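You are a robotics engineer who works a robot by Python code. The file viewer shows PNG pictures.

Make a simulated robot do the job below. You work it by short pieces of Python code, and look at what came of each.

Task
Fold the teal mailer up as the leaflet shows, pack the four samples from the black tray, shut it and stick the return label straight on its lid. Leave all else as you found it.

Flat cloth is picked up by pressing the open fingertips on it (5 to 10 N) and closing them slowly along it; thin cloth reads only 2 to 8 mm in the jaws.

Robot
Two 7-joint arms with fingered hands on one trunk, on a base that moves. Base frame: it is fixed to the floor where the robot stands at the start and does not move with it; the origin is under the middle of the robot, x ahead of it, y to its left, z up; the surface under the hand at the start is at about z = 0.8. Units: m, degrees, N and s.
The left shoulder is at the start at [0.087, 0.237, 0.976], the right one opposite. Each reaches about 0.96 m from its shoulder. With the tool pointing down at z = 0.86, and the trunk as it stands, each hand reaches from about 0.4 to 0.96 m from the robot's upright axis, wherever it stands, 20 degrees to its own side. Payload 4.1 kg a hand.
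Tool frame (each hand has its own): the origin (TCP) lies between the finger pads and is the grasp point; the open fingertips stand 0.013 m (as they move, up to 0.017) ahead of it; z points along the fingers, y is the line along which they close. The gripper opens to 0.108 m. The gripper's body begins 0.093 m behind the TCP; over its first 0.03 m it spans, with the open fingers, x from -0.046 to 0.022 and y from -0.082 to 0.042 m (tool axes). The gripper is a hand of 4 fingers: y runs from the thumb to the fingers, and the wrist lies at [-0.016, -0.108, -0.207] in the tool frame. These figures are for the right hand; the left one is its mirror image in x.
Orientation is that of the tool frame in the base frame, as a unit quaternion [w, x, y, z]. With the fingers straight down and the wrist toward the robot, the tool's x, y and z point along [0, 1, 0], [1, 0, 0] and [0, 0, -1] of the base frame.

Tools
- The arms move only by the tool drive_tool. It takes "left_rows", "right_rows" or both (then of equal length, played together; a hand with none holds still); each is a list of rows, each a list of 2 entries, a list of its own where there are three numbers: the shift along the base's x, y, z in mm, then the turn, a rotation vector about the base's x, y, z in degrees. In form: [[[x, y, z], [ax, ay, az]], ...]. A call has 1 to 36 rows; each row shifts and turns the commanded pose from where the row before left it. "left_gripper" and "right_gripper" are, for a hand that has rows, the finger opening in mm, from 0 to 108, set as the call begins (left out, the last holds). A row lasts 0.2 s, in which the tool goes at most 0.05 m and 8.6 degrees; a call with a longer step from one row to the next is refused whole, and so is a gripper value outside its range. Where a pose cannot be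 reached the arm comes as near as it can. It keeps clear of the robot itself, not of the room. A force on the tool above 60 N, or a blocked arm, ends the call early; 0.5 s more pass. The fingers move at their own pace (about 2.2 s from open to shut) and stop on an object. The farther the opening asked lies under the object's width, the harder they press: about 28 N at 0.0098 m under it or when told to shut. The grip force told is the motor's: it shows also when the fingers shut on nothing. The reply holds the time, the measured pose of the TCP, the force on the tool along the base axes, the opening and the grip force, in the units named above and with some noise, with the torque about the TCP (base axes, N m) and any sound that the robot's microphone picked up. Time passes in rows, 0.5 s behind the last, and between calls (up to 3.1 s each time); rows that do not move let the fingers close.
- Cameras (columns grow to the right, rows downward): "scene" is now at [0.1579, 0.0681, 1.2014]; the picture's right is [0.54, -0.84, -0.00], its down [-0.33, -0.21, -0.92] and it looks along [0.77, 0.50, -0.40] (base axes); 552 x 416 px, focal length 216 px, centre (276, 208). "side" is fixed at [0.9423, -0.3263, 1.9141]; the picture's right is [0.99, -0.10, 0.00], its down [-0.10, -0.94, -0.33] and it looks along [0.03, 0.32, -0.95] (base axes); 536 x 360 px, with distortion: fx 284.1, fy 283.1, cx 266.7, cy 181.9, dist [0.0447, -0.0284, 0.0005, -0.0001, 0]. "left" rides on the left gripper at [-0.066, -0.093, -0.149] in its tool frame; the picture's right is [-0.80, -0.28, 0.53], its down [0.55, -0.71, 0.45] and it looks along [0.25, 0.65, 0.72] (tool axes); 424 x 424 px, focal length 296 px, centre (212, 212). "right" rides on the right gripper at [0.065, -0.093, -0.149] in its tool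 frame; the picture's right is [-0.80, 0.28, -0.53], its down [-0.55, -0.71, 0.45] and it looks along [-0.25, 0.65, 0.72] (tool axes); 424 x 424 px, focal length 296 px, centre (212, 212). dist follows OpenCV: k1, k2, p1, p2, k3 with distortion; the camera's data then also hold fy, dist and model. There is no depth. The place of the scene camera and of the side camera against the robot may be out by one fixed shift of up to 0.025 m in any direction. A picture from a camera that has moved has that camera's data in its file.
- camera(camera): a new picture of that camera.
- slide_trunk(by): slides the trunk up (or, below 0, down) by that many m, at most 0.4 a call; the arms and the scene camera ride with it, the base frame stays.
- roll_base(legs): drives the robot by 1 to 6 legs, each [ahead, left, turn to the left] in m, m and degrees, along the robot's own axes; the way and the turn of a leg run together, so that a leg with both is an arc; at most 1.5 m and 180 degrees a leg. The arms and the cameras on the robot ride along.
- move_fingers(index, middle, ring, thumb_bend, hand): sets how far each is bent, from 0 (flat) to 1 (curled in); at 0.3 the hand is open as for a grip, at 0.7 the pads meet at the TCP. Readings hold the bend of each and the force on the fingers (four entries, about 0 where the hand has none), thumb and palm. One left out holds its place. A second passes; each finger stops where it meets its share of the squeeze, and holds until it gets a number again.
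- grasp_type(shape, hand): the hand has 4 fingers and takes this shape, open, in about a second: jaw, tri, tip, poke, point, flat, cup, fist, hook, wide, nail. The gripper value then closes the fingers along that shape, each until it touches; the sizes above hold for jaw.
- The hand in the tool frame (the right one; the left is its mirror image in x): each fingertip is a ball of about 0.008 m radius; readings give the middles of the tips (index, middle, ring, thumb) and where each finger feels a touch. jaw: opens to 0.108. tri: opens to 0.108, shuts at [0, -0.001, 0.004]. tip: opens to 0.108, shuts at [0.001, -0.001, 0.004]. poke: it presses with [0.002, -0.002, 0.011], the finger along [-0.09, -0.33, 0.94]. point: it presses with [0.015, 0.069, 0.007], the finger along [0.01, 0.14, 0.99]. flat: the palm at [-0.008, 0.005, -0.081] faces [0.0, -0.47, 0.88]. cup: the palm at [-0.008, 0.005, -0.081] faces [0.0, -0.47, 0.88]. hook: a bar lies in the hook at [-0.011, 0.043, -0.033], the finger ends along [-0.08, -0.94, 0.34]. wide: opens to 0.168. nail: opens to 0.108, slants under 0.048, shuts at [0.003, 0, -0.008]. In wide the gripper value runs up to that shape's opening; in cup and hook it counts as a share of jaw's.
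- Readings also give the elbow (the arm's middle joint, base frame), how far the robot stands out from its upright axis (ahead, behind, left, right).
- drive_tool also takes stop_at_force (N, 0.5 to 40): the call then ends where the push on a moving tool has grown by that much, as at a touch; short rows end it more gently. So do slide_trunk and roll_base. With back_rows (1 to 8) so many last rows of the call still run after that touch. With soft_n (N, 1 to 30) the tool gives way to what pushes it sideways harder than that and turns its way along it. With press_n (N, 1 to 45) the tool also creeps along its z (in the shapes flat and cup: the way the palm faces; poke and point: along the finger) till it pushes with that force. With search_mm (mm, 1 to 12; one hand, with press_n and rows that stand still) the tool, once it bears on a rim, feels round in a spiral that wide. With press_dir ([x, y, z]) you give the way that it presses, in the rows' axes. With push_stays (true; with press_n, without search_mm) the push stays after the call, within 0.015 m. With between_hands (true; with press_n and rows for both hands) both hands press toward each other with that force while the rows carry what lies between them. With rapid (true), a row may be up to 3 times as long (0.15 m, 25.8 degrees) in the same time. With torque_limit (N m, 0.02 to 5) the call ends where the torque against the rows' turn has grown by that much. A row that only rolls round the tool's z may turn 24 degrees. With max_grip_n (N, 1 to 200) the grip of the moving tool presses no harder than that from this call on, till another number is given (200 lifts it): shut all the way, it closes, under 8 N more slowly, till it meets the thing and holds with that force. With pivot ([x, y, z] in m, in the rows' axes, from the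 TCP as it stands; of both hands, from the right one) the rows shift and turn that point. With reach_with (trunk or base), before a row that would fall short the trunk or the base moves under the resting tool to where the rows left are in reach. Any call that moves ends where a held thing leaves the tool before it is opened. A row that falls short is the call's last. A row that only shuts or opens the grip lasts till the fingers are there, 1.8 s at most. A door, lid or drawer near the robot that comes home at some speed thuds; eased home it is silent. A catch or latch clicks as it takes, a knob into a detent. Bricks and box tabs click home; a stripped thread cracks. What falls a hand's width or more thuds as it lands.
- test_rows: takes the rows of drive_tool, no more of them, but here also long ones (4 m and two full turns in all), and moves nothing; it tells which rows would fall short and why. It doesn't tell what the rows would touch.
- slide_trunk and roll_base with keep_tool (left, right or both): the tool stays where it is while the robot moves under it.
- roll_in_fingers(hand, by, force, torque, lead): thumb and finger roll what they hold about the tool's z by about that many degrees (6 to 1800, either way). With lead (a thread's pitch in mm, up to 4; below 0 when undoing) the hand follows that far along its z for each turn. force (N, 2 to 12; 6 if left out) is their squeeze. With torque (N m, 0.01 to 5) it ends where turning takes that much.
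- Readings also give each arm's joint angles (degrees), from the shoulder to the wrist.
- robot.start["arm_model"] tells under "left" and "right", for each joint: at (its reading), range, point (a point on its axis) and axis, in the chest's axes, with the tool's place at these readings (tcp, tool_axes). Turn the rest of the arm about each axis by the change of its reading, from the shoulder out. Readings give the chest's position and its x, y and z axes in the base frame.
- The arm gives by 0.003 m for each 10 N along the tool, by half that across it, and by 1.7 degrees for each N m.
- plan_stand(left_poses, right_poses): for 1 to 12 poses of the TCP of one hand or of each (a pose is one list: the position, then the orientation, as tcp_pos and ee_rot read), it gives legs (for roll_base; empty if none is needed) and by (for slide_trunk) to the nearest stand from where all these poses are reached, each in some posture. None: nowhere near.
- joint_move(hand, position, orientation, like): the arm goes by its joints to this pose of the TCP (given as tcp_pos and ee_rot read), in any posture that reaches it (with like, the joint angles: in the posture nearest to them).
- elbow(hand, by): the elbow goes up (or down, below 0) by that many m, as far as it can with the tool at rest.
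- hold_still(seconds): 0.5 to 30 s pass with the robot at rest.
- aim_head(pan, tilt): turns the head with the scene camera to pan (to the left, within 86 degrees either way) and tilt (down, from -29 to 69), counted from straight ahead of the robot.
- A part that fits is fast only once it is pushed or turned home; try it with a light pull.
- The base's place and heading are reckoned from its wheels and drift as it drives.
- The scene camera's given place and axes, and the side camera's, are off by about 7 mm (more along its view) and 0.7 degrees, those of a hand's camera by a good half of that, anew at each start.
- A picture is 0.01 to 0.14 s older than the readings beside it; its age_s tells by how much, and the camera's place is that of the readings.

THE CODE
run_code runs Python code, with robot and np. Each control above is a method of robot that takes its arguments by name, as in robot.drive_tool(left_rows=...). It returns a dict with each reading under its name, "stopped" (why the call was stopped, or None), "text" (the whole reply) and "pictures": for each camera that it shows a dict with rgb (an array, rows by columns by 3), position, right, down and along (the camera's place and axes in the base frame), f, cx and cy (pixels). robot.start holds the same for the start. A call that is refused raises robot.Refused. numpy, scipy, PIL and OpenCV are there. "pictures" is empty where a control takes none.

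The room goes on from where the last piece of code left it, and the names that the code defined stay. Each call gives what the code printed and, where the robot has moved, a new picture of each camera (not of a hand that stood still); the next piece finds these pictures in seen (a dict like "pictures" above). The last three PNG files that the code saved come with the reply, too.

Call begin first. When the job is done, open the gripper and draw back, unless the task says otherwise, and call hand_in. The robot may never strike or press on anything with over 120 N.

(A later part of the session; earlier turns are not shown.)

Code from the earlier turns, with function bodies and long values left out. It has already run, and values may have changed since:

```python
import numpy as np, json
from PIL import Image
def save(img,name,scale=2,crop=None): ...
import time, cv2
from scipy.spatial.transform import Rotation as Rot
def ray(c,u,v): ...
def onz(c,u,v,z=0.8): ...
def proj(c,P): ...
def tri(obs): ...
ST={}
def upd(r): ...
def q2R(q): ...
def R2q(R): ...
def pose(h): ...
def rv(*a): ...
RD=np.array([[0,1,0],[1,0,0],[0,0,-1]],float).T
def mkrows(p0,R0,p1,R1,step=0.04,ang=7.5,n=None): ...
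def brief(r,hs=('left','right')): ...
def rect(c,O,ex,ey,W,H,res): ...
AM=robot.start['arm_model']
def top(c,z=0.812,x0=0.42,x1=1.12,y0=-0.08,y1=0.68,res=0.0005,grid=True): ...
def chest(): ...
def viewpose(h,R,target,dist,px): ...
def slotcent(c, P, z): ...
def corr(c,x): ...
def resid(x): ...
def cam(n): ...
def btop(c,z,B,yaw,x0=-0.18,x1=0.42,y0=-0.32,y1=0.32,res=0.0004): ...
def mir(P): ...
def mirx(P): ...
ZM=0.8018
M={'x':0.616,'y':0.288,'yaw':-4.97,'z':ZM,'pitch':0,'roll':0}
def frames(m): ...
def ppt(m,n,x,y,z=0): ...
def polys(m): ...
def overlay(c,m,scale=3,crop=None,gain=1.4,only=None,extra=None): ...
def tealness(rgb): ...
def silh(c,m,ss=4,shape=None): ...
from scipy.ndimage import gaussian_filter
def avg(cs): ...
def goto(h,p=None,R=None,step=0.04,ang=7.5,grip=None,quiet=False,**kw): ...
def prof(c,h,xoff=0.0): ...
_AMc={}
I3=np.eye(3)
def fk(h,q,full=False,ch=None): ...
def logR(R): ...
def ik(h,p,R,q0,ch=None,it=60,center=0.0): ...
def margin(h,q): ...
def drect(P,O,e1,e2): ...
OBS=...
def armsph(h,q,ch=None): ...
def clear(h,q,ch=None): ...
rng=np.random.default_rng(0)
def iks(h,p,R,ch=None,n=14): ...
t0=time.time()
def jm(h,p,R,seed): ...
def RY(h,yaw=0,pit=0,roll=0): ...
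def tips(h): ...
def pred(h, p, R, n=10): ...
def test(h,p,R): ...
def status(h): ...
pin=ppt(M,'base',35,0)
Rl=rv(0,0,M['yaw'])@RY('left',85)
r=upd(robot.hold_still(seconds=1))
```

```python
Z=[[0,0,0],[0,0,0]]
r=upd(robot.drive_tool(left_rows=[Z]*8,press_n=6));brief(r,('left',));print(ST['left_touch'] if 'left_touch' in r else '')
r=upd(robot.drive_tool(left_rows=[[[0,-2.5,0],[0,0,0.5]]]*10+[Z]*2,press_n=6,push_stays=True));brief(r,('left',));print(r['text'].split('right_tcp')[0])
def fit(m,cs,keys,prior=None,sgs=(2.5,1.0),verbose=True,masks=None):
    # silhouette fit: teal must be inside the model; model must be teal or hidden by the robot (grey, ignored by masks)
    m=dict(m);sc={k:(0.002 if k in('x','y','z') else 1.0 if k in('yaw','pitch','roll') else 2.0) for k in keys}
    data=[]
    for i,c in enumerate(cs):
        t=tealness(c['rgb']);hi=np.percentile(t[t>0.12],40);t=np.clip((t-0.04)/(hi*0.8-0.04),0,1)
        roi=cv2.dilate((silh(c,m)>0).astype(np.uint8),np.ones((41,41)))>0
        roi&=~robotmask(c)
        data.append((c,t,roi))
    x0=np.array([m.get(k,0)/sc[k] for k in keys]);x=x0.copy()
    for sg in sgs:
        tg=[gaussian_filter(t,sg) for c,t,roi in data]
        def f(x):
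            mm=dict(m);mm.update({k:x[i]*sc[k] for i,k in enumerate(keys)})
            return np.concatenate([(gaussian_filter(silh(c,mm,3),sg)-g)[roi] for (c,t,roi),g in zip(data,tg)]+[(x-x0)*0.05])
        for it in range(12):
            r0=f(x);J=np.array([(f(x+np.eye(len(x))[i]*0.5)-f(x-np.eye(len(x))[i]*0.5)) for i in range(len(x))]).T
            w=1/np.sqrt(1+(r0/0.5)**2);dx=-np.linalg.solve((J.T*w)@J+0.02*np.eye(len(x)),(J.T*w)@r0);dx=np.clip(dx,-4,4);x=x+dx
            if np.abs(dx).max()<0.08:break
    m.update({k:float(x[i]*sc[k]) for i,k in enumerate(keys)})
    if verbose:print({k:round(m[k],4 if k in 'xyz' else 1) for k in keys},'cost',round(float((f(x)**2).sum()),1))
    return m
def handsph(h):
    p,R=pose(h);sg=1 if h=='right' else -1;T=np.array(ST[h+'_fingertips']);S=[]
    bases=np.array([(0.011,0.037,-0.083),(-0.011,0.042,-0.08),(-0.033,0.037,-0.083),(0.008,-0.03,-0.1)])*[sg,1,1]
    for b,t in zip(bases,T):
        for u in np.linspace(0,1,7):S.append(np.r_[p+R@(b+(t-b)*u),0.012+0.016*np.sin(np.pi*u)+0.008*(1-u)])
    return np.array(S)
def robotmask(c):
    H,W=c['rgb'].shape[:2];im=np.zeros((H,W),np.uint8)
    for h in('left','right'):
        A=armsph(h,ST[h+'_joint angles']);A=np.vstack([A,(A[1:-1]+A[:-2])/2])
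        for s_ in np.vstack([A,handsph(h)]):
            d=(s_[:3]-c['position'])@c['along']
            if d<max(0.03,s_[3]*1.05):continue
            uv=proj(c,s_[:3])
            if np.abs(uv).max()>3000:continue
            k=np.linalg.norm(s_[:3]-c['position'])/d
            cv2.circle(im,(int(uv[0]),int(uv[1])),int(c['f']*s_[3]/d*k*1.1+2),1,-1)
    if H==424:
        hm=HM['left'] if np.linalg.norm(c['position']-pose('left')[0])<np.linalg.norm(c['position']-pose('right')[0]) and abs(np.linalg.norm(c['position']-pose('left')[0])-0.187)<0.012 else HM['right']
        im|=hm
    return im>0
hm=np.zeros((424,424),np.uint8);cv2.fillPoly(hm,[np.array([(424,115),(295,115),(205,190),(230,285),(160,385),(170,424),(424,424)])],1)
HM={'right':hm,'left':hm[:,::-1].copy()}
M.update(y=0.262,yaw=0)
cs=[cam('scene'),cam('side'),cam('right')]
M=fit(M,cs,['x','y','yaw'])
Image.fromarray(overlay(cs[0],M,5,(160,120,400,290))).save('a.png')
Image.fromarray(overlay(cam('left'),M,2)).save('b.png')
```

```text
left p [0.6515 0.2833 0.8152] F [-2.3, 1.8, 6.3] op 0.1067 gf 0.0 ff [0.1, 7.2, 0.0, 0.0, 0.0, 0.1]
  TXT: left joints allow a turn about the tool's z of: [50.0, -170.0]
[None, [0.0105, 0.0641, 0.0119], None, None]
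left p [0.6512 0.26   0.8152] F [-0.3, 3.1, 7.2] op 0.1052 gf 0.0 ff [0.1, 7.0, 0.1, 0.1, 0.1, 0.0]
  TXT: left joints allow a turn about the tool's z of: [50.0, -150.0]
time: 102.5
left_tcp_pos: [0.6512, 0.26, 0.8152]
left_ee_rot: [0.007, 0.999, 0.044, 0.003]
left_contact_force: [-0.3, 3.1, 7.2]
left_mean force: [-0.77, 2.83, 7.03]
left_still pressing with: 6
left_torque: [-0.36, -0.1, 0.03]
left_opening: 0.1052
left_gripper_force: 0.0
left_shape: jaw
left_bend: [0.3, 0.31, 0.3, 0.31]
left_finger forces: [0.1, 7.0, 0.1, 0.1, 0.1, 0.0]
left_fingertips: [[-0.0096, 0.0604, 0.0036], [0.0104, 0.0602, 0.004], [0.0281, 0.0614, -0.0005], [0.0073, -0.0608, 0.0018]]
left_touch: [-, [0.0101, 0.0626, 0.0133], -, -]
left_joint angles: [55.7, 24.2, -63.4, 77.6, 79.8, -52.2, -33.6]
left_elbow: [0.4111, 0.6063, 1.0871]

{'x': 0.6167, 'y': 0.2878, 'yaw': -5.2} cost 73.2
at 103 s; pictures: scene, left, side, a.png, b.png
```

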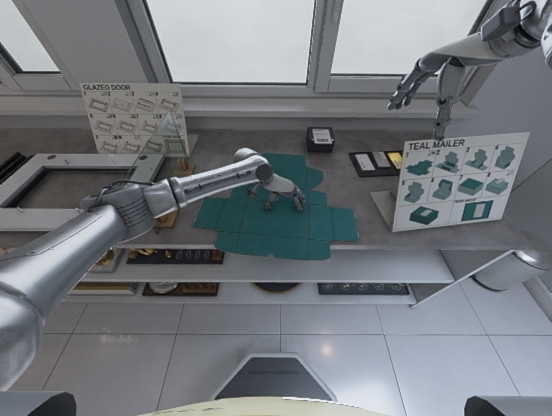

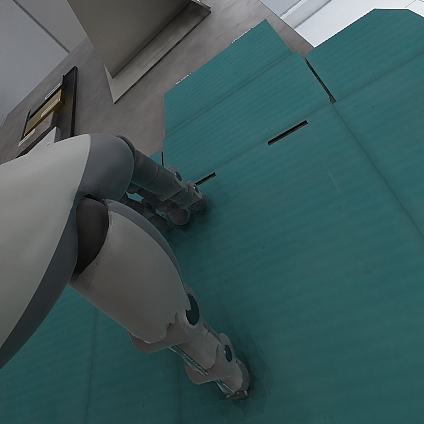

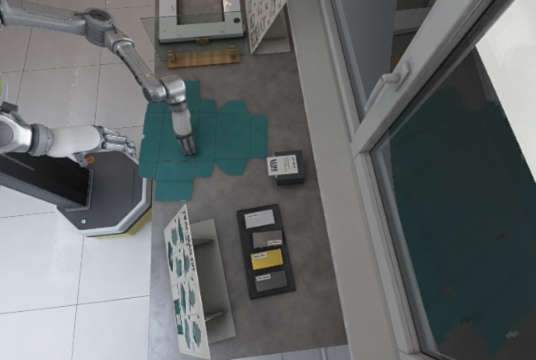

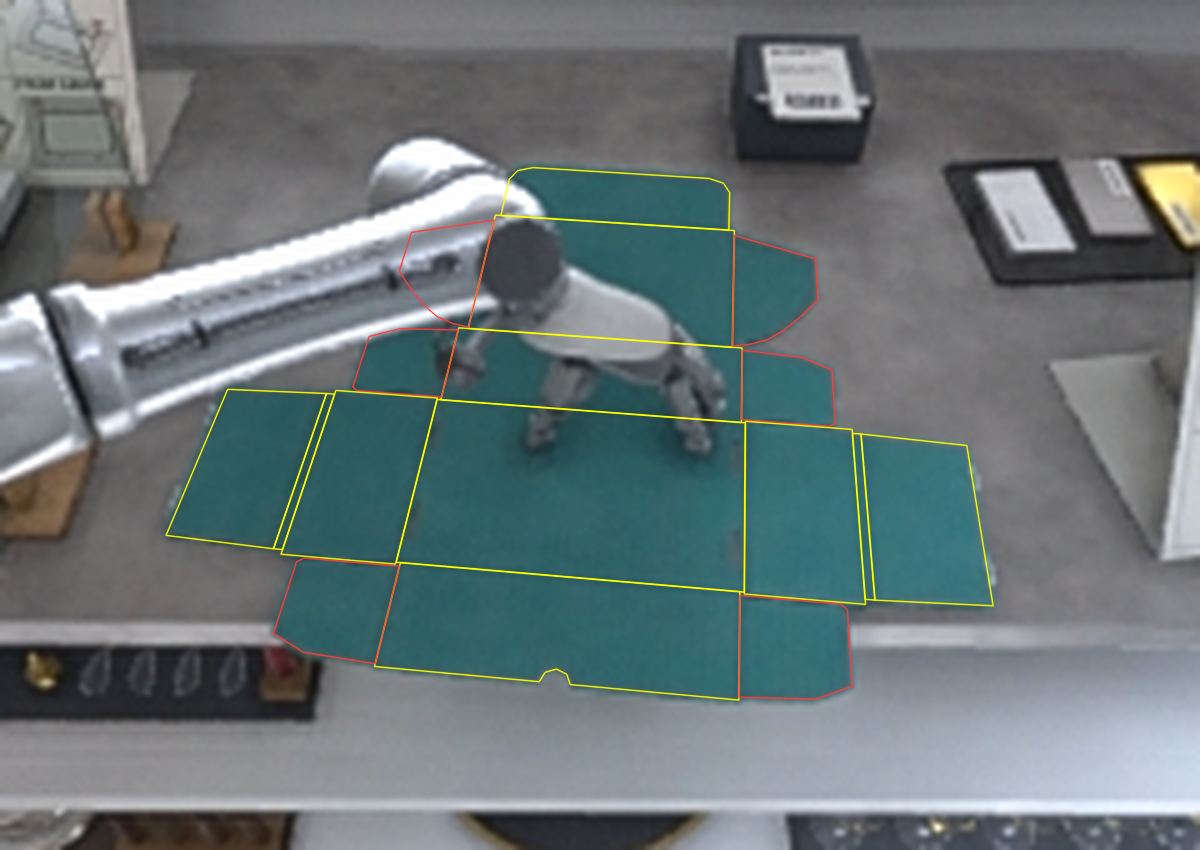

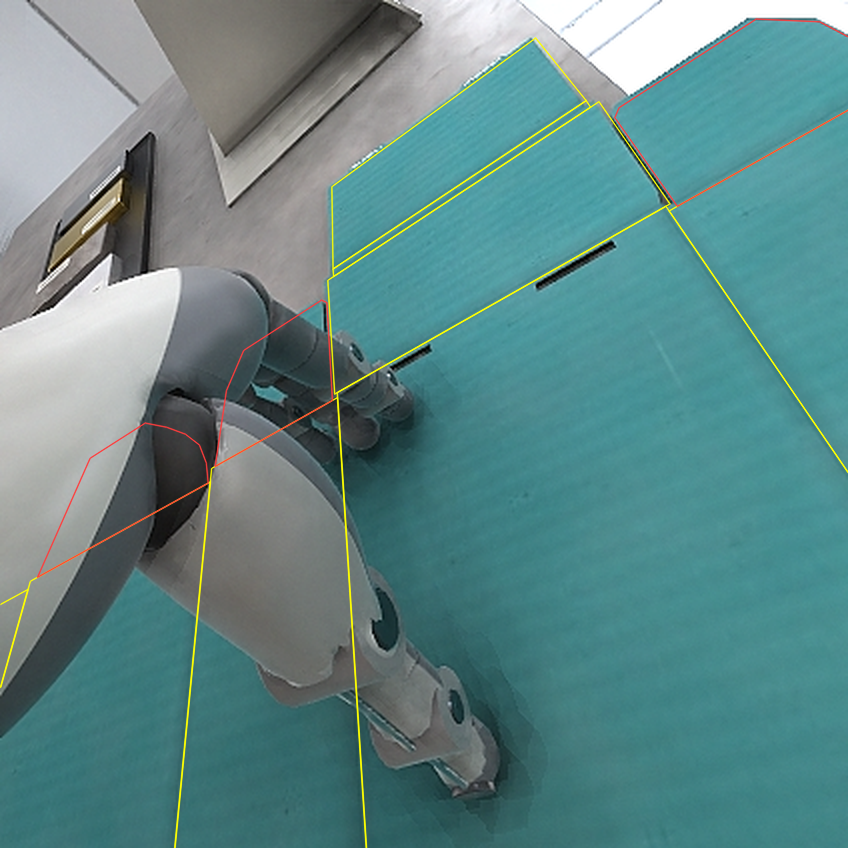

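```python
def RB(h,yaw=0,pit=0,roll=0): return rv(0,0,M['yaw'])@RY(h,yaw,pit,roll)
def W(x,y,z=0): return rv(0,0,M['yaw'])@np.array([x,y,0])/1000+np.array([M['x'],M['y'],0.8+z/1000])
def L(P):
    d=np.asarray(P)-[M['x'],M['y'],0.8];return d@rv(0,0,M['yaw'])*1000
def mv(h,d,**kw): return goto(h,pose(h)[0]+np.array(d)/1000,**kw)
def press(h,n=6,rows=6,**kw):
    r=upd(robot.drive_tool(**{h+'_rows':[Z]*rows},press_n=n,push_stays=True,**kw));brief(r,(h,));return r
mv('left',(0,0,12),quiet=True)
goto('left',W(15,0,22),RB('left',90,-1.2),quiet=True)
goto('left',W(15,0,15),RB('left',90,-1.2),quiet=True)
press('left',8)
upd(robot.grasp_type(shape='flat',hand='right'))
print(ST['right_fingertips'])
def tipat(h,P,R,i=1): return np.asarray(P)-R@np.array(ST[h+'_fingertips'][i])
Rf=RB('right',20,0)
p1=tipat('right',W(-190,-20,100),Rf);p2=tipat('right',W(-190,-20,-30),Rf)
print(p1,p2);test('right',p1,Rf);test('right',p2,Rf)
```

```text
left p [0.6316 0.285  0.8142] F [-2.3, 3.0, 11.1] op 0.1044 gf 0.1 ff [0.0, 9.5, 0.1, 0.0, 1.3, 0.1]
  TXT: left joints allow a turn about the tool's z of: [60.0, -170.0]
[[0.0124, 0.1016, -0.0232], [-0.0109, 0.1104, -0.0164], [-0.0344, 0.1002, -0.0192], [0.0137, 0.0485, -0.0252]]
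[0.3161 0.2673 0.8836] [0.3161 0.2673 0.7536]
right pred q [ -9.   6. -62. 139. -30. -99.  31.] err 0.0 margin 1 {'glass': 0.446, 'rack': 0.445, 'leaflet': 0.228, 'leaflet2': 0.733, 'window': 0.59, 'table': 0.207}
   right hand would fall short: row 3, 4, 5, 6, 7, 8, 9, 10, 11, 12, 13 (row 3: joint 4, 6 at its end (1 is at the shoulder); short by 0.033 m and 0.0 degrees; the last pose is in reach with the trunk moved by 0.05 m; with reach_with the robot looks for a place from which the rows are in reach)
right pred q [-15.  13. -59. 121. -29. -74.  41.] err 0.0001 margin 1 {'glass': 0.446, 'rack': 0.419, 'leaflet': 0.208, 'leaflet2': 0.741, 'window': 0.589, 'table': 0.143}
   right hand would fall short: row 3, 4, 5, 6, 7, 8, 9, 10, 11, 12, 13, 14, 15 (row 3: joint 4, 6 at its end (1 is at the shoulder); short by 0.025 m and 0.0 degrees; another posture of the arm reaches the last pose; with reach_with the robot looks for a place from which the rows are in reach)
at 107 s; pictures: scene, left, side
```

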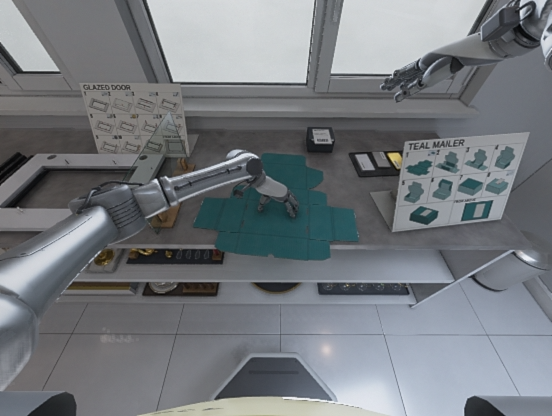

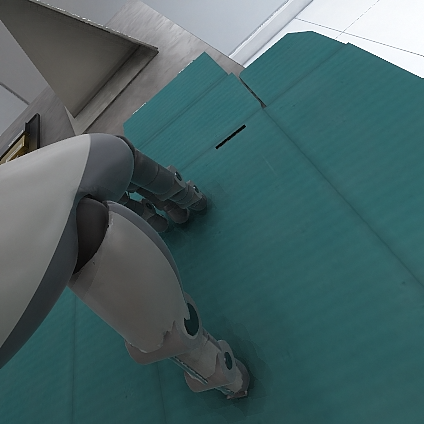

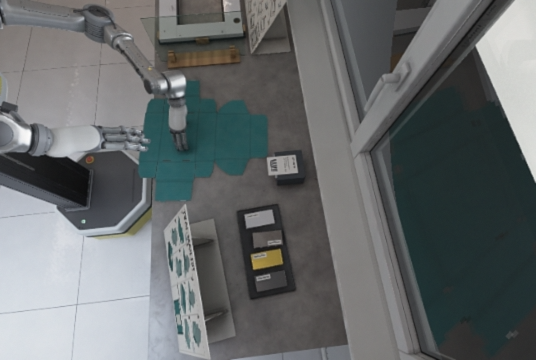

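```python
def pathrows(h,wps,step=0.04,ang=7.5):
    p0,R0=pose(h);rows=[]
    for w in wps:
        p1,R1=np.asarray(w[0],float),w[1];st=w[2] if len(w)>2 else step
        rows+=mkrows(p0,R0,p1,R1,st,ang);p0,R0=p1,R1
    return rows
def tpath(h,wps,step=0.04):
    p0,R0=pose(h);q=np.array(ST[h+'_joint angles']);cm={};mm=999;em=0
    for w in wps:
        p,R=np.asarray(w[0],float),w[1];ww=logR(R@R0.T);n=max(1,int(max(np.linalg.norm(p-p0)/0.03,np.linalg.norm(ww)/0.15)))
        for u in np.linspace(0,1,n+1)[1:]:
            q,e=ik(h,p0+(p-p0)*u,Rot.from_rotvec(ww*u).as_matrix()@R0,q);mm=min(mm,margin(h,q));em=max(em,e)
            for k,v in clear(h,q).items():cm[k]=min(cm.get(k,9),v)
        p0,R0=p,R
    print(h,'pred q',np.round(q),'err',round(em,4),'margin',round(mm),{k:v for k,v in cm.items() if v<0.15})
    p0,R0=pose(h);rows=[]
    for w in wps:
        rows+=mkrows(p0,R0,w[0],w[1],1.0,60);p0,R0=np.asarray(w[0],float),w[1]
    t=robot.test_rows(**{h+'_rows':rows[:36]})['text'].split('\n')[0];print('   ',t);return t.startswith('every')
def path(h,wps,step=0.04,ang=7.5,quiet=False,grip=None,still=0,**kw):
    rows=pathrows(h,wps,step,ang)+[Z]*still
    while rows:
        a={h+'_rows':rows[:36]};rows=rows[36:]
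        if grip is not None:a[h+'_gripper']=grip
        r=upd(robot.drive_tool(**a,**kw))
        if r['stopped'] or 'out of reach' in r['text']:break
    p1,R1=pose(h);e=(p1-wps[-1][0])*1000;ea=np.degrees(logR(R1@wps[-1][1].T))
    if not quiet or r['stopped'] or np.linalg.norm(e)>8 or np.linalg.norm(ea)>3:
        brief(r,(h,)); print('  err mm',np.round(e,1),'deg',np.round(ea,1),'meanF',r.get(h+'_mean force'),'touch',r.get(h+'_touch'))
    return r
for yaw in(35,45):
    Rf=RB('right',yaw,0)
    wps=[([0.5,0.02,1.0],Rf),(tipat('right',W(-190,-30,80),Rf),Rf),(tipat('right',W(-190,-30,-30),Rf),Rf),(tipat('right',W(-140,-10,-30),Rf),Rf),(tipat('right',W(-140,-10,20),Rf),Rf),(tipat('right',W(-60,-10,55),Rf),Rf)]
    tpath('right',wps)
```

```text
right pred q [ 14.  26. -53. 128.   6. -82.  37.] err 0.071 margin 1 {'table': 0.088}
    right hand would fall short: row 2 (row 2: joint 3, 4 at its end (1 is at the shoulder); short by 0.143 m and 0.0 degrees; another posture of the arm reaches the last pose; with reach_with the robot looks for a place from which the rows are in reach)
right pred q [ 31.  45. -70. 128.  16. -66.  49.] err 0.062 margin 1 {'table': 0.079}
    every row is in reach
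at 107 s; pictures: scene, side
```

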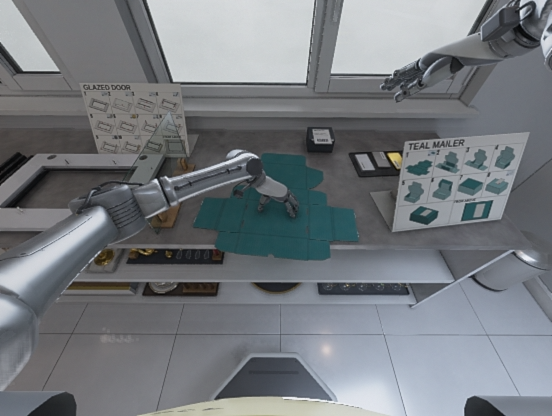

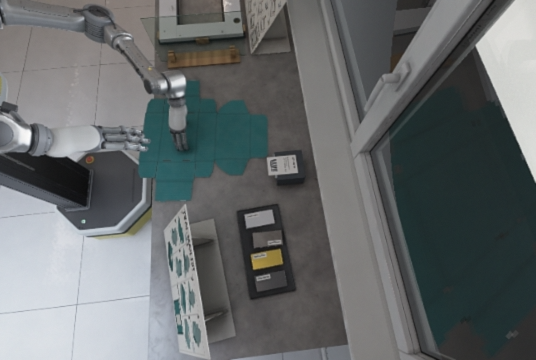

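```python
mv('left',(0,0,30),quiet=True)
r=upd(robot.roll_base(legs=[[-0.08,0,0]],keep_tool='left'));brief(r);print(ST['robot x, y, heading'])
cs=[cam('scene'),cam('left')]
M=fit(M,cs,['x','y','yaw']);fit(M,[cam('side')],['x','y','yaw'])
goto('left',W(15,0,22),RB('left',90,-2.0),quiet=True)
goto('left',W(15,0,16),RB('left',90,-2.0),quiet=True)
press('left',7);status('left')
Rf=RB('right',30,0)
wps=[([0.45,0.02,1.0],Rf),(tipat('right',W(-190,-30,60),Rf),Rf),(tipat('right',W(-190,-30,-30),Rf),Rf),(tipat('right',W(-140,-10,-30),Rf),Rf),(tipat('right',W(-140,-10,20),Rf),Rf),(tipat('right',W(-60,-10,55),Rf),Rf)]
tpath('right',wps)
```

```text
left p [0.6309 0.285  0.8383] F [0.2, 0.3, -0.1] op 0.107 gf 0.1 ff [0.0, 0.0, 0.1, 0.0, 0.0, 0.1]
right p [0.4702 0.0192 1.2213] F [0.2, 1.1, 1.0] op 0.1036 gf 0.0 ff [0.0, 0.0, 0.0, 0.0, 0.0, 0.0]
[-0.0833, 0.2907, 0.3]
{'x': 0.6147, 'y': 0.2884, 'yaw': -4.7} cost 74.5
{'x': 0.6164, 'y': 0.2867, 'yaw': -5.0} cost 45.3
left p [0.631  0.2876 0.8134] F [-1.4, 0.6, 8.4] op 0.108 gf 0.0 ff [0.0, 4.2, 0.0, 0.0, 4.0, 0.0]
  TXT: left joints allow a turn about the tool's z of: [10.0, -170.0]
left q [61.9, 16.0, -55.4, 49.3, 94.6, -63.4, -65.9] elb [0.3538, 0.5435, 1.1094] {'glass': 0.164, 'rack': 0.249, 'leaflet': 0.345, 'leaflet2': 0.433, 'window': 0.463, 'table': 0.078}
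right pred q [ 35.  36. -68. 118.  14. -73.  60.] err 0.0 margin 2 {'table': 0.095}
    every row is in reach
at 114 s; pictures: scene, right, left, side
```

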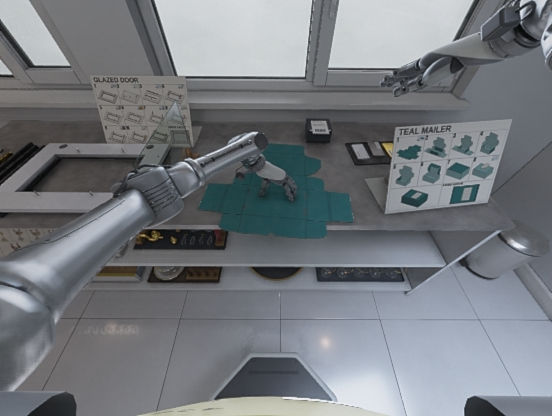

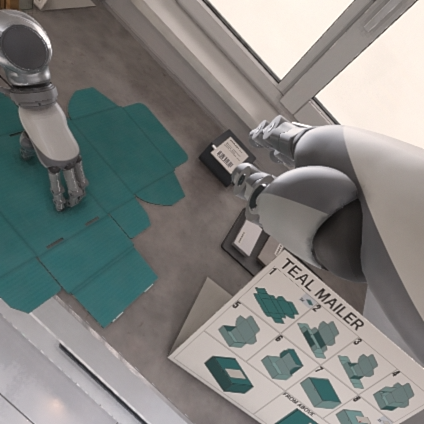

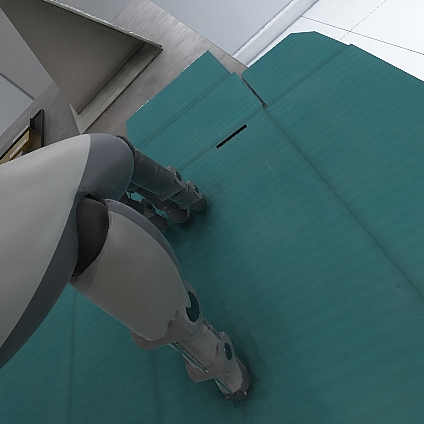

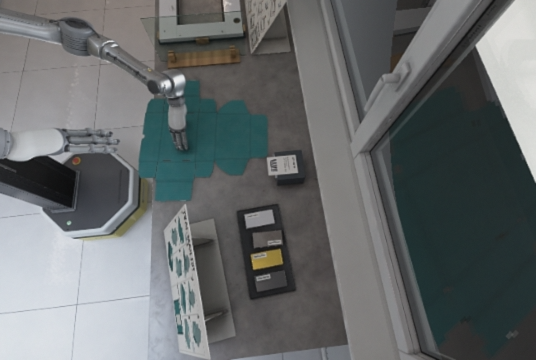

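```python
path('right',wps[:3]);status('right')
path('right',[(tipat('right',W(-143,-10,-32),Rf),Rf)],step=0.01,still=3)
F0=ST['right_mean force']
for z in(-15,0,15):
    r=path('right',[(tipat('right',W(-143,-10,z),Rf),Rf)],step=0.005,still=6,stop_at_force=6)
    print(L(tips('right')[:3]).round(1).tolist())
cs=[cam('scene'),cam('side'),cam('left')]
M['F']=20;M=fit(M,cs,['x','y','yaw','F'])
Image.fromarray(overlay(cs[0],M,5,(160,120,400,290))).save('a.png')
```

```text
right p [0.3123 0.2323 0.7489] F [-0.4, -0.2, 0.5] op 0.1036 gf 0.0 ff [0.0, 0.0, 0.1, 0.0, 0.1, 0.0]
  TXT: right joints allow a turn about the tool's z of: [90.0, -100.0]
  err mm [-2.  -2.7  0.6] deg [-0.1  0.1  0.2] meanF None touch None
right q [17.5, 36.9, -77.1, 121.9, -8.9, -70.3, 64.8] elb [0.1143, -0.1509, 0.9597] {'glass': 0.477, 'rack': 0.449, 'leaflet': 0.383, 'leaflet2': 0.764, 'window': 0.807, 'table': 0.149}
right p [0.3649 0.2532 0.7465] F [-2.6, -0.6, -0.8] op 0.1036 gf 0.1 ff [0.0, 0.1, 2.3, 0.1, 0.1, 0.0]
  TXT: right joints allow a turn about the tool's z of: [90.0, -90.0]
  err mm [2.1 2.2 0.2] deg [-0.1  0.1  0.1] meanF [-1.62, -0.41, -0.97] touch [None, None, [-0.0371, 0.0857, -0.0582], None]
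right p [0.3616 0.251  0.7624] F [-3.8, -1.2, -1.8] op 0.1036 gf 0.0 ff [0.1, 0.0, 4.5, 0.1, 0.0, 0.0]
  TXT: right joints allow a turn about the tool's z of: [80.0, -80.0]
  err mm [-1.2 -0.  -0.9] deg [-0.2  0.3 -0.4] meanF [-0.85, 0.07, -1.36] touch [None, None, [-0.038, 0.0892, -0.0535], None]
[[-164.4, 4.2, -11.3], [-144.8, -11.5, -17.0], [-140.9, -36.5, -13.1]]
right p [0.3645 0.2498 0.7792] F [-1.4, 0.6, -1.9] op 0.1036 gf 0.0 ff [0.1, 0.0, 2.6, 0.0, 0.0, 0.0]
  TXT: right joints allow a turn about the tool's z of: [80.0, -90.0]
  err mm [ 0.6 -1.8  0.5] deg [ 0.4 -0.1  0.1] meanF [-2.12, 0.06, -2.19] touch [None, None, [-0.0369, 0.0896, -0.054], None]
[[-162.2, 3.7, 6.9], [-142.3, -11.8, 1.1], [-138.2, -36.9, 4.7]]
right p [0.3648 0.2537 0.7949] F [-1.9, -1.2, -2.3] op 0.1036 gf 0.1 ff [0.1, 0.1, 2.3, 0.0, 0.1, 0.1]
  TXT: right joints allow a turn about the tool's z of: [80.0, -80.0]
  err mm [0.9 2.1 1.2] deg [ 0.3 -0.  -0.1] meanF [-1.67, -0.62, -2.28] touch [None, None, [-0.0375, 0.0919, -0.0501], None]
[[-162.0, 7.5, 22.2], [-142.2, -8.1, 16.4], [-138.2, -33.2, 20.1]]
{'x': 0.6181, 'y': 0.2874, 'yaw': -4.8, 'F': 30.2} cost 166.2
at 128 s; pictures: scene, right, left, side, a.png
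```

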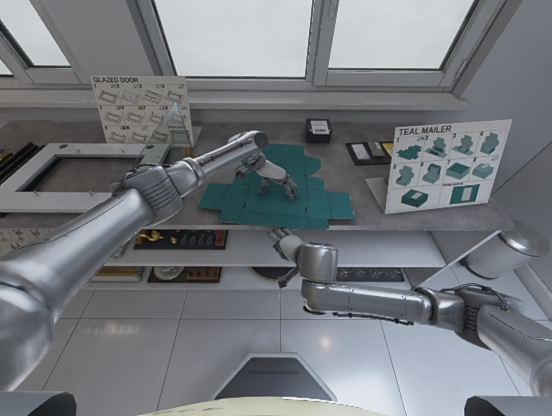

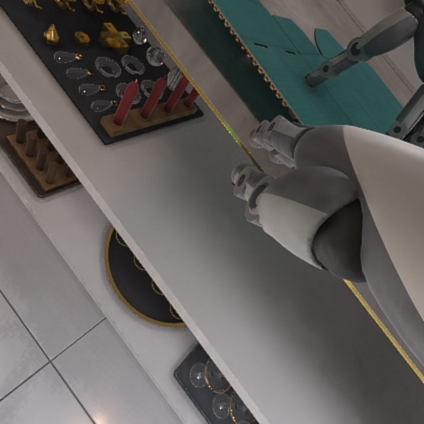

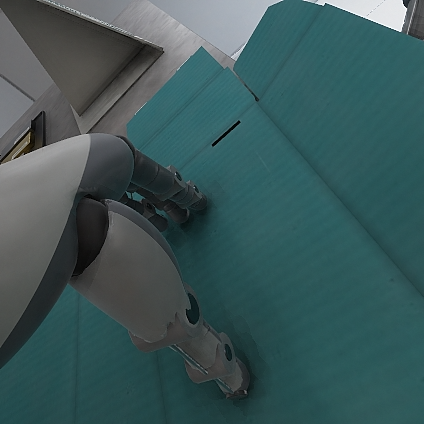

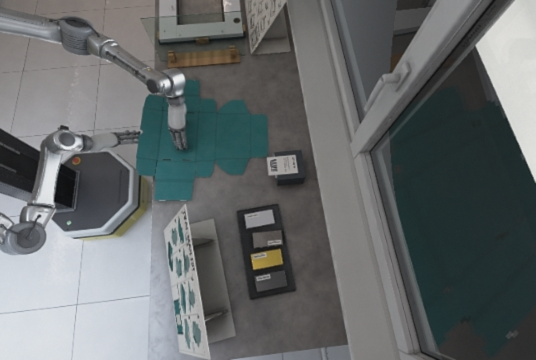

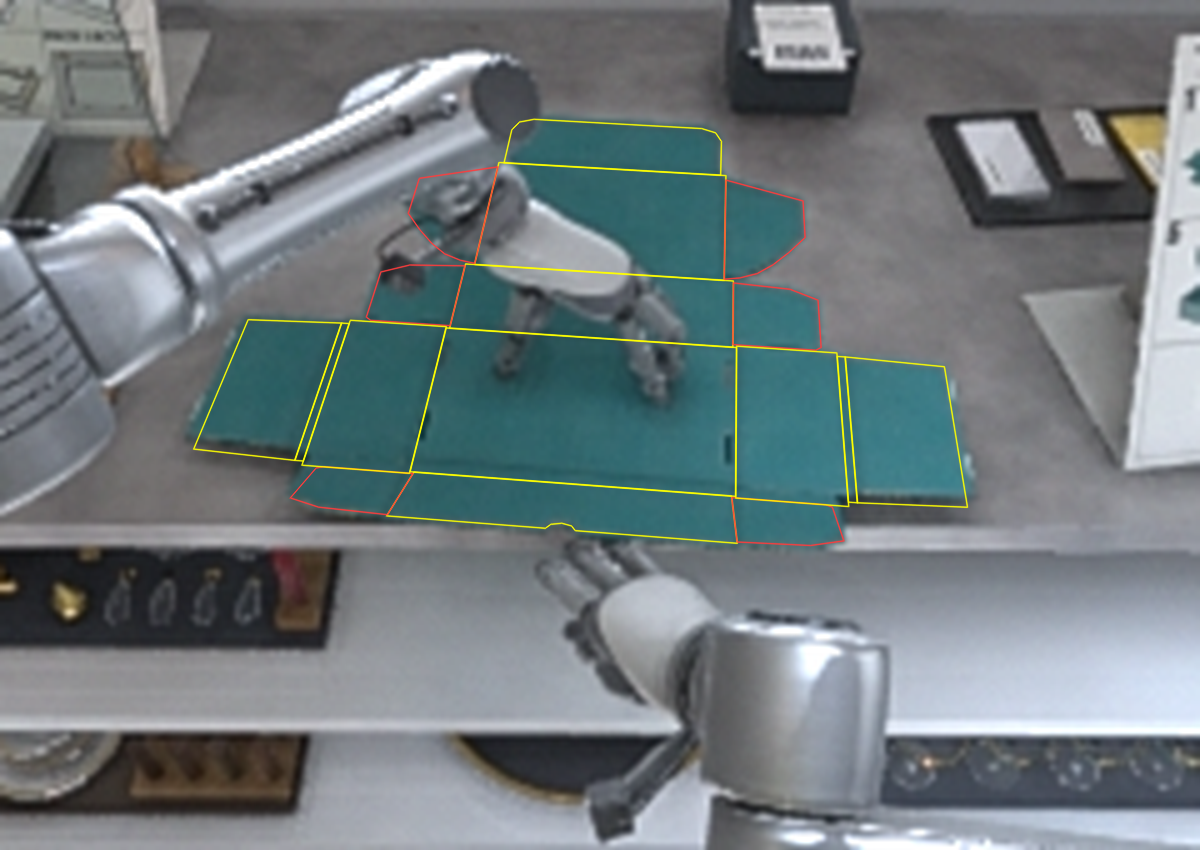

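```python
r=upd(robot.hold_still(seconds=1));brief(r);print(r['left_mean force'],r['right_mean force'],r.get('left_still pressing with'),r['left_touch'])
cs=[cam('scene'),cam('side'),cam('left'),cam('right')]
m=dict(M);m.update(pitch=5,z=0.808,F=15,B=5)
m=fit(m,cs[:3],['x','y','z','yaw','pitch','F','B'])
Image.fromarray(overlay(cs[0],m,5,(160,120,400,290))).save('a.png')
Image.fromarray(np.hstack([overlay(cs[2],m,2),overlay(cs[3],m,2)])).save('b.png')
```

```text
left p [0.6308 0.2876 0.8182] F [2.4, -0.2, 7.0] op 0.1068 gf 0.1 ff [0.1, 2.6, 0.1, 0.1, 4.6, 0.1]
right p [0.3646 0.254  0.795 ] F [-1.3, 0.1, -2.1] op 0.1036 gf 0.0 ff [0.1, 0.0, 2.5, 0.1, 0.1, 0.0]
[2.14, -0.43, 6.89] [-1.29, -0.58, -1.89] 7 [None, [0.0043, 0.0633, 0.0119], None, [0.0067, -0.0623, 0.0092]]
{'x': 0.6187, 'y': 0.2871, 'z': 0.809, 'yaw': -4.8, 'pitch': 4.9, 'F': 17.1, 'B': 4.7} cost 57.6
at 129 s; pictures: scene, side, a.png, b.png
```

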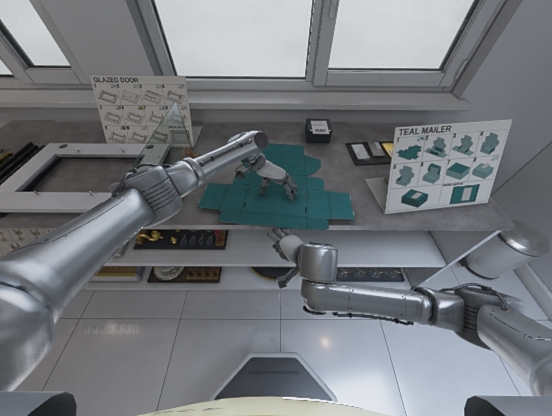

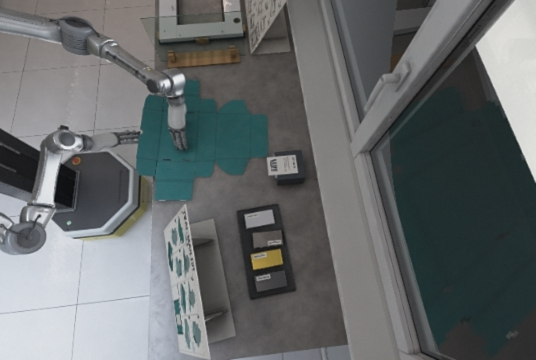

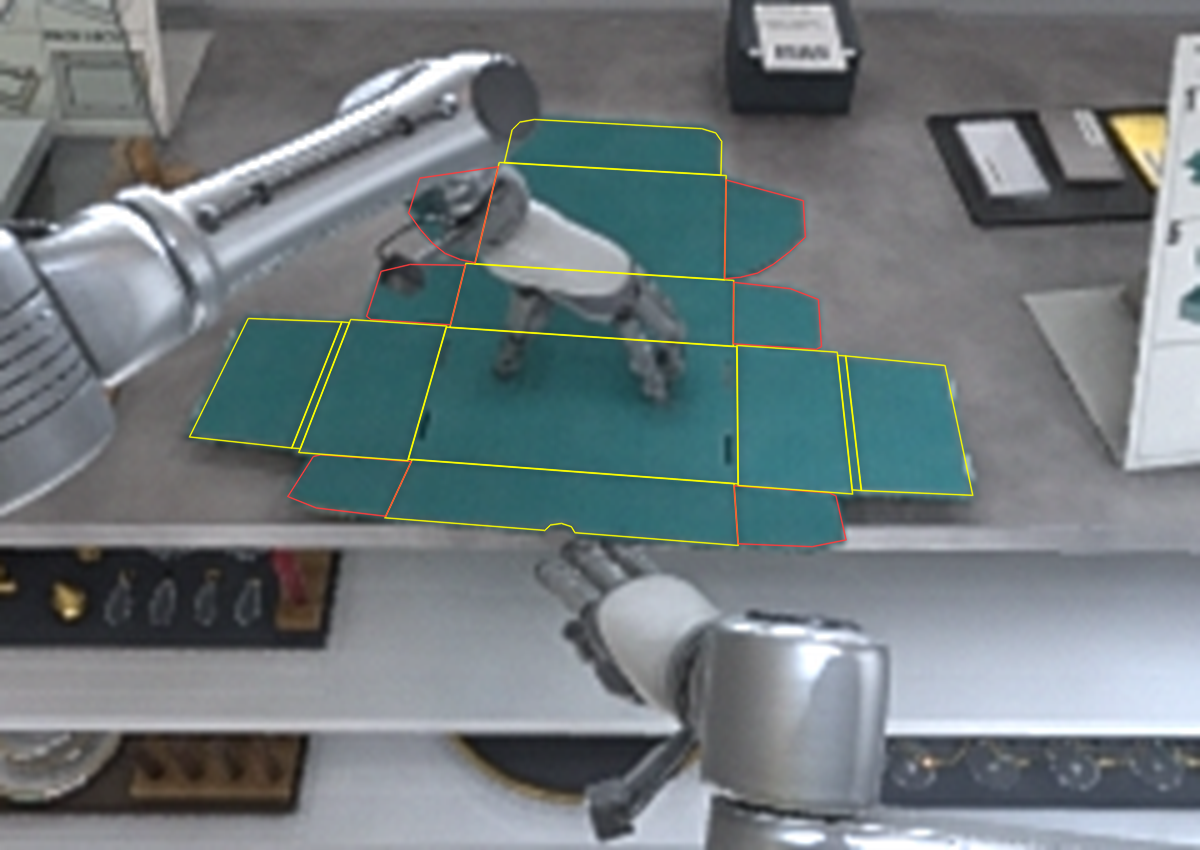

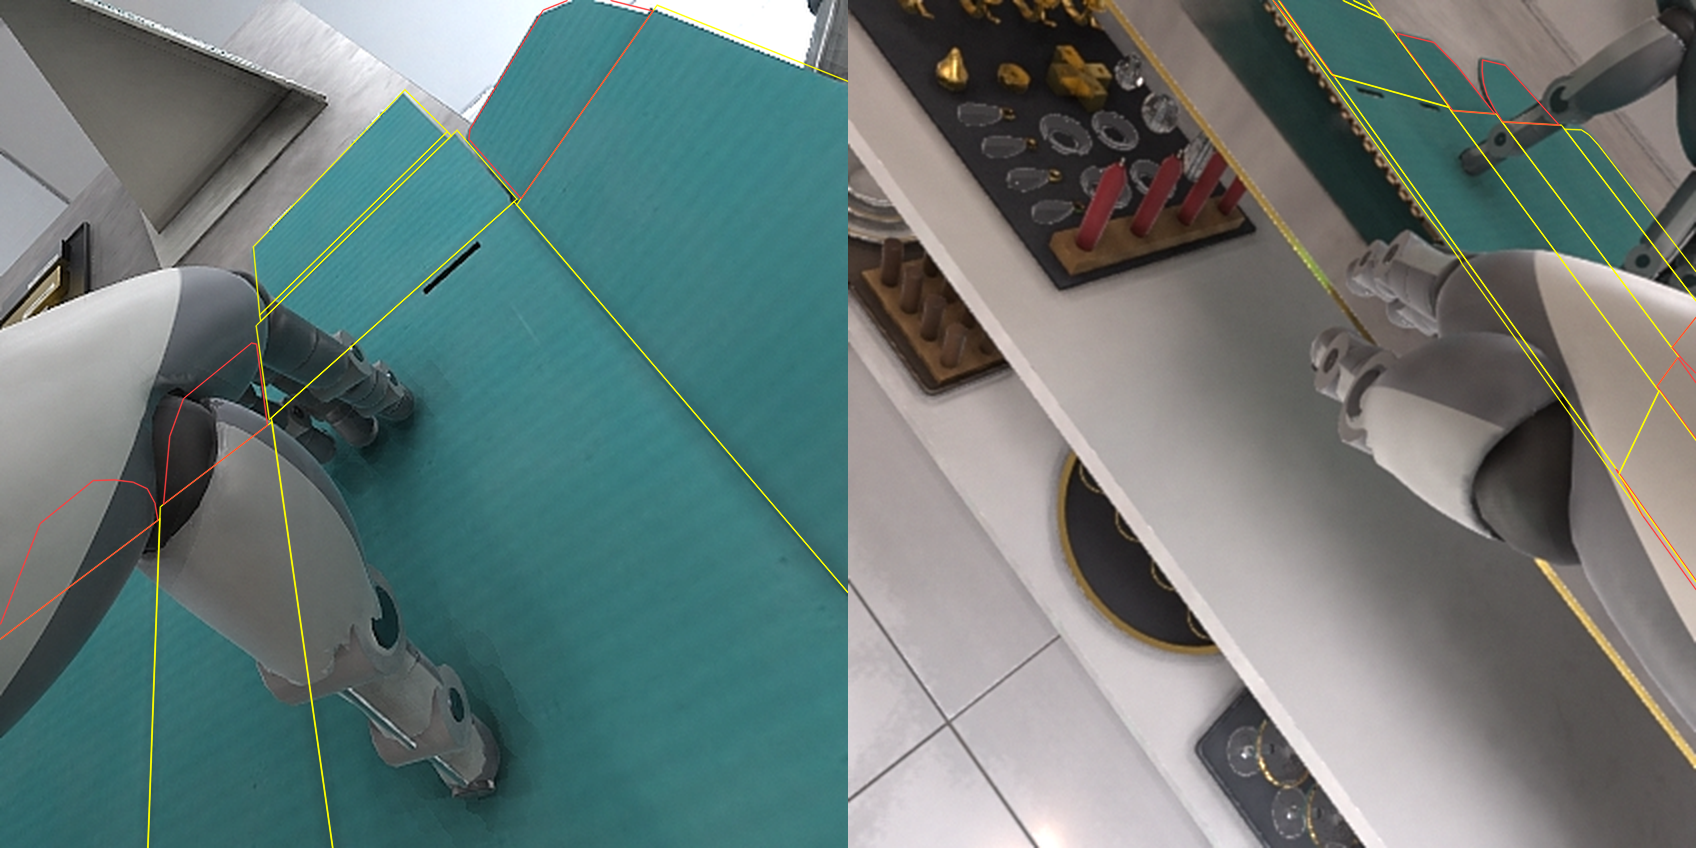

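```python
M.update(x=0.6175,y=0.2872,yaw=-4.8,pitch=0,z=ZM,B=0)
press('left',15,rows=8)
def look(keys,cams=('scene','side','left','right'),show=True,init=None,crop=(160,90,400,280),fitc=None):
    global M,CS
    CS={n:cam(n) for n in cams}
    if init:M.update(init)
    if keys:M=fit(M,[CS[n] for n in (fitc or cams)],keys)
    if show:
        a=[overlay(CS[n],M,2) for n in cams if n in('left','right')]
        b=[]
        if 'scene' in CS:b.append(overlay(CS['scene'],M,848/(crop[2]-crop[0]),crop))
        if 'side' in CS:b.append(overlay(CS['side'],M,848/190,(110,55,300,205)))
        def hs(l):
            H=max(x.shape[0] for x in l);im=np.zeros((H,1696,3),np.uint8)
            for i,x in enumerate(l):im[:x.shape[0],848*i:848*i+min(848,x.shape[1])]=x[:,:848]
            return im
        Image.fromarray(np.vstack([hs(l) for l in(b,a) if l])).save('v.png')
for x,z in((-135,32),(-120,45),(-105,55),(-92,60)):
    r=path('right',[(tipat('right',W(x,-10,z),Rf),Rf)],step=0.005,still=5,stop_at_force=8)
    print(L(tips('right')[:3]).round(1).tolist(),pose('left')[0])
look(['x','y','yaw','F'],init={'F':85})
```

```text
left p [0.6314 0.2873 0.8126] F [-1.6, 3.5, 14.7] op 0.1051 gf 0.1 ff [0.1, 6.4, 0.0, 0.1, 8.3, 0.0]
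  TXT: left joints allow a turn about the tool's z of: [0.0, -170.0]
right p [0.3723 0.2509 0.8096] F [-2.9, 1.3, -2.2] op 0.1036 gf 0.1 ff [0.1, 0.1, 3.3, 0.0, 0.1, 0.0]
  TXT: right joints allow a turn about the tool's z of: [70.0, -80.0]
  err mm [-0.8  0.1 -1.4] deg [-0.2 -0.1  0.2] meanF [-2.5, 0.07, -2.39] touch [None, None, [-0.0391, 0.0992, -0.0423], None]
[[-157.6, 6.8, 36.6], [-136.1, -9.5, 30.7], [-133.4, -33.9, 35.2]] [0.632  0.2881 0.8135]
right p [0.3884 0.2487 0.824 ] F [-3.2, -0.1, -4.3] op 0.1036 gf 0.0 ff [0.1, 0.0, 4.2, 0.1, 0.0, 0.0]
  TXT: right joints allow a turn about the tool's z of: [70.0, -310.0]
  err mm [ 0.3 -0.8 -0. ] deg [0.1 0.1 0.1] meanF [-3.08, 1.19, -2.59] touch [None, None, [-0.0416, 0.1089, -0.0331], None]
[[-141.1, 5.6, 50.9], [-119.6, -10.7, 44.9], [-116.2, -37.5, 49.6]] [0.6322 0.288  0.8135]
right p [0.4017 0.2473 0.8349] F [-3.4, -0.3, -0.2] op 0.1036 gf 0.0 ff [0.1, 0.0, 3.1, 0.0, 0.1, 0.0]
  TXT: right joints allow a turn about the tool's z of: [70.0, -310.0]
  err mm [-1.3 -1.   0.9] deg [ 0.1 -0.2 -0.3] meanF [-3.47, -1.05, -1.73] touch [None, None, [-0.0398, 0.1136, -0.0254], None]
[[-127.4, 4.7, 62.4], [-106.0, -11.8, 56.4], [-102.8, -37.1, 60.8]] [0.6322 0.2878 0.8137]
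right p [0.4173 0.2483 0.839 ] F [-3.2, 0.3, -0.3] op 0.1036 gf 0.0 ff [0.1, 0.0, 3.3, 0.0, 0.0, 0.1]
  TXT: right joints allow a turn about the tool's z of: [70.0, -260.0]
  err mm [ 1.3  1.1 -0. ] deg [-0.3 -0.2  0.2] meanF [-3.25, -0.8, -0.7] touch [None, None, [-0.0404, 0.1116, -0.0235], None]
[[-112.5, 7.9, 66.1], [-91.0, -8.4, 60.2], [-88.7, -33.2, 63.4]] [0.6319 0.2882 0.8139]
{'x': 0.6197, 'y': 0.2864, 'yaw': -4.4, 'F': 87.3} cost 53.7
at 140 s; pictures: scene, right, left, side, v.png
```

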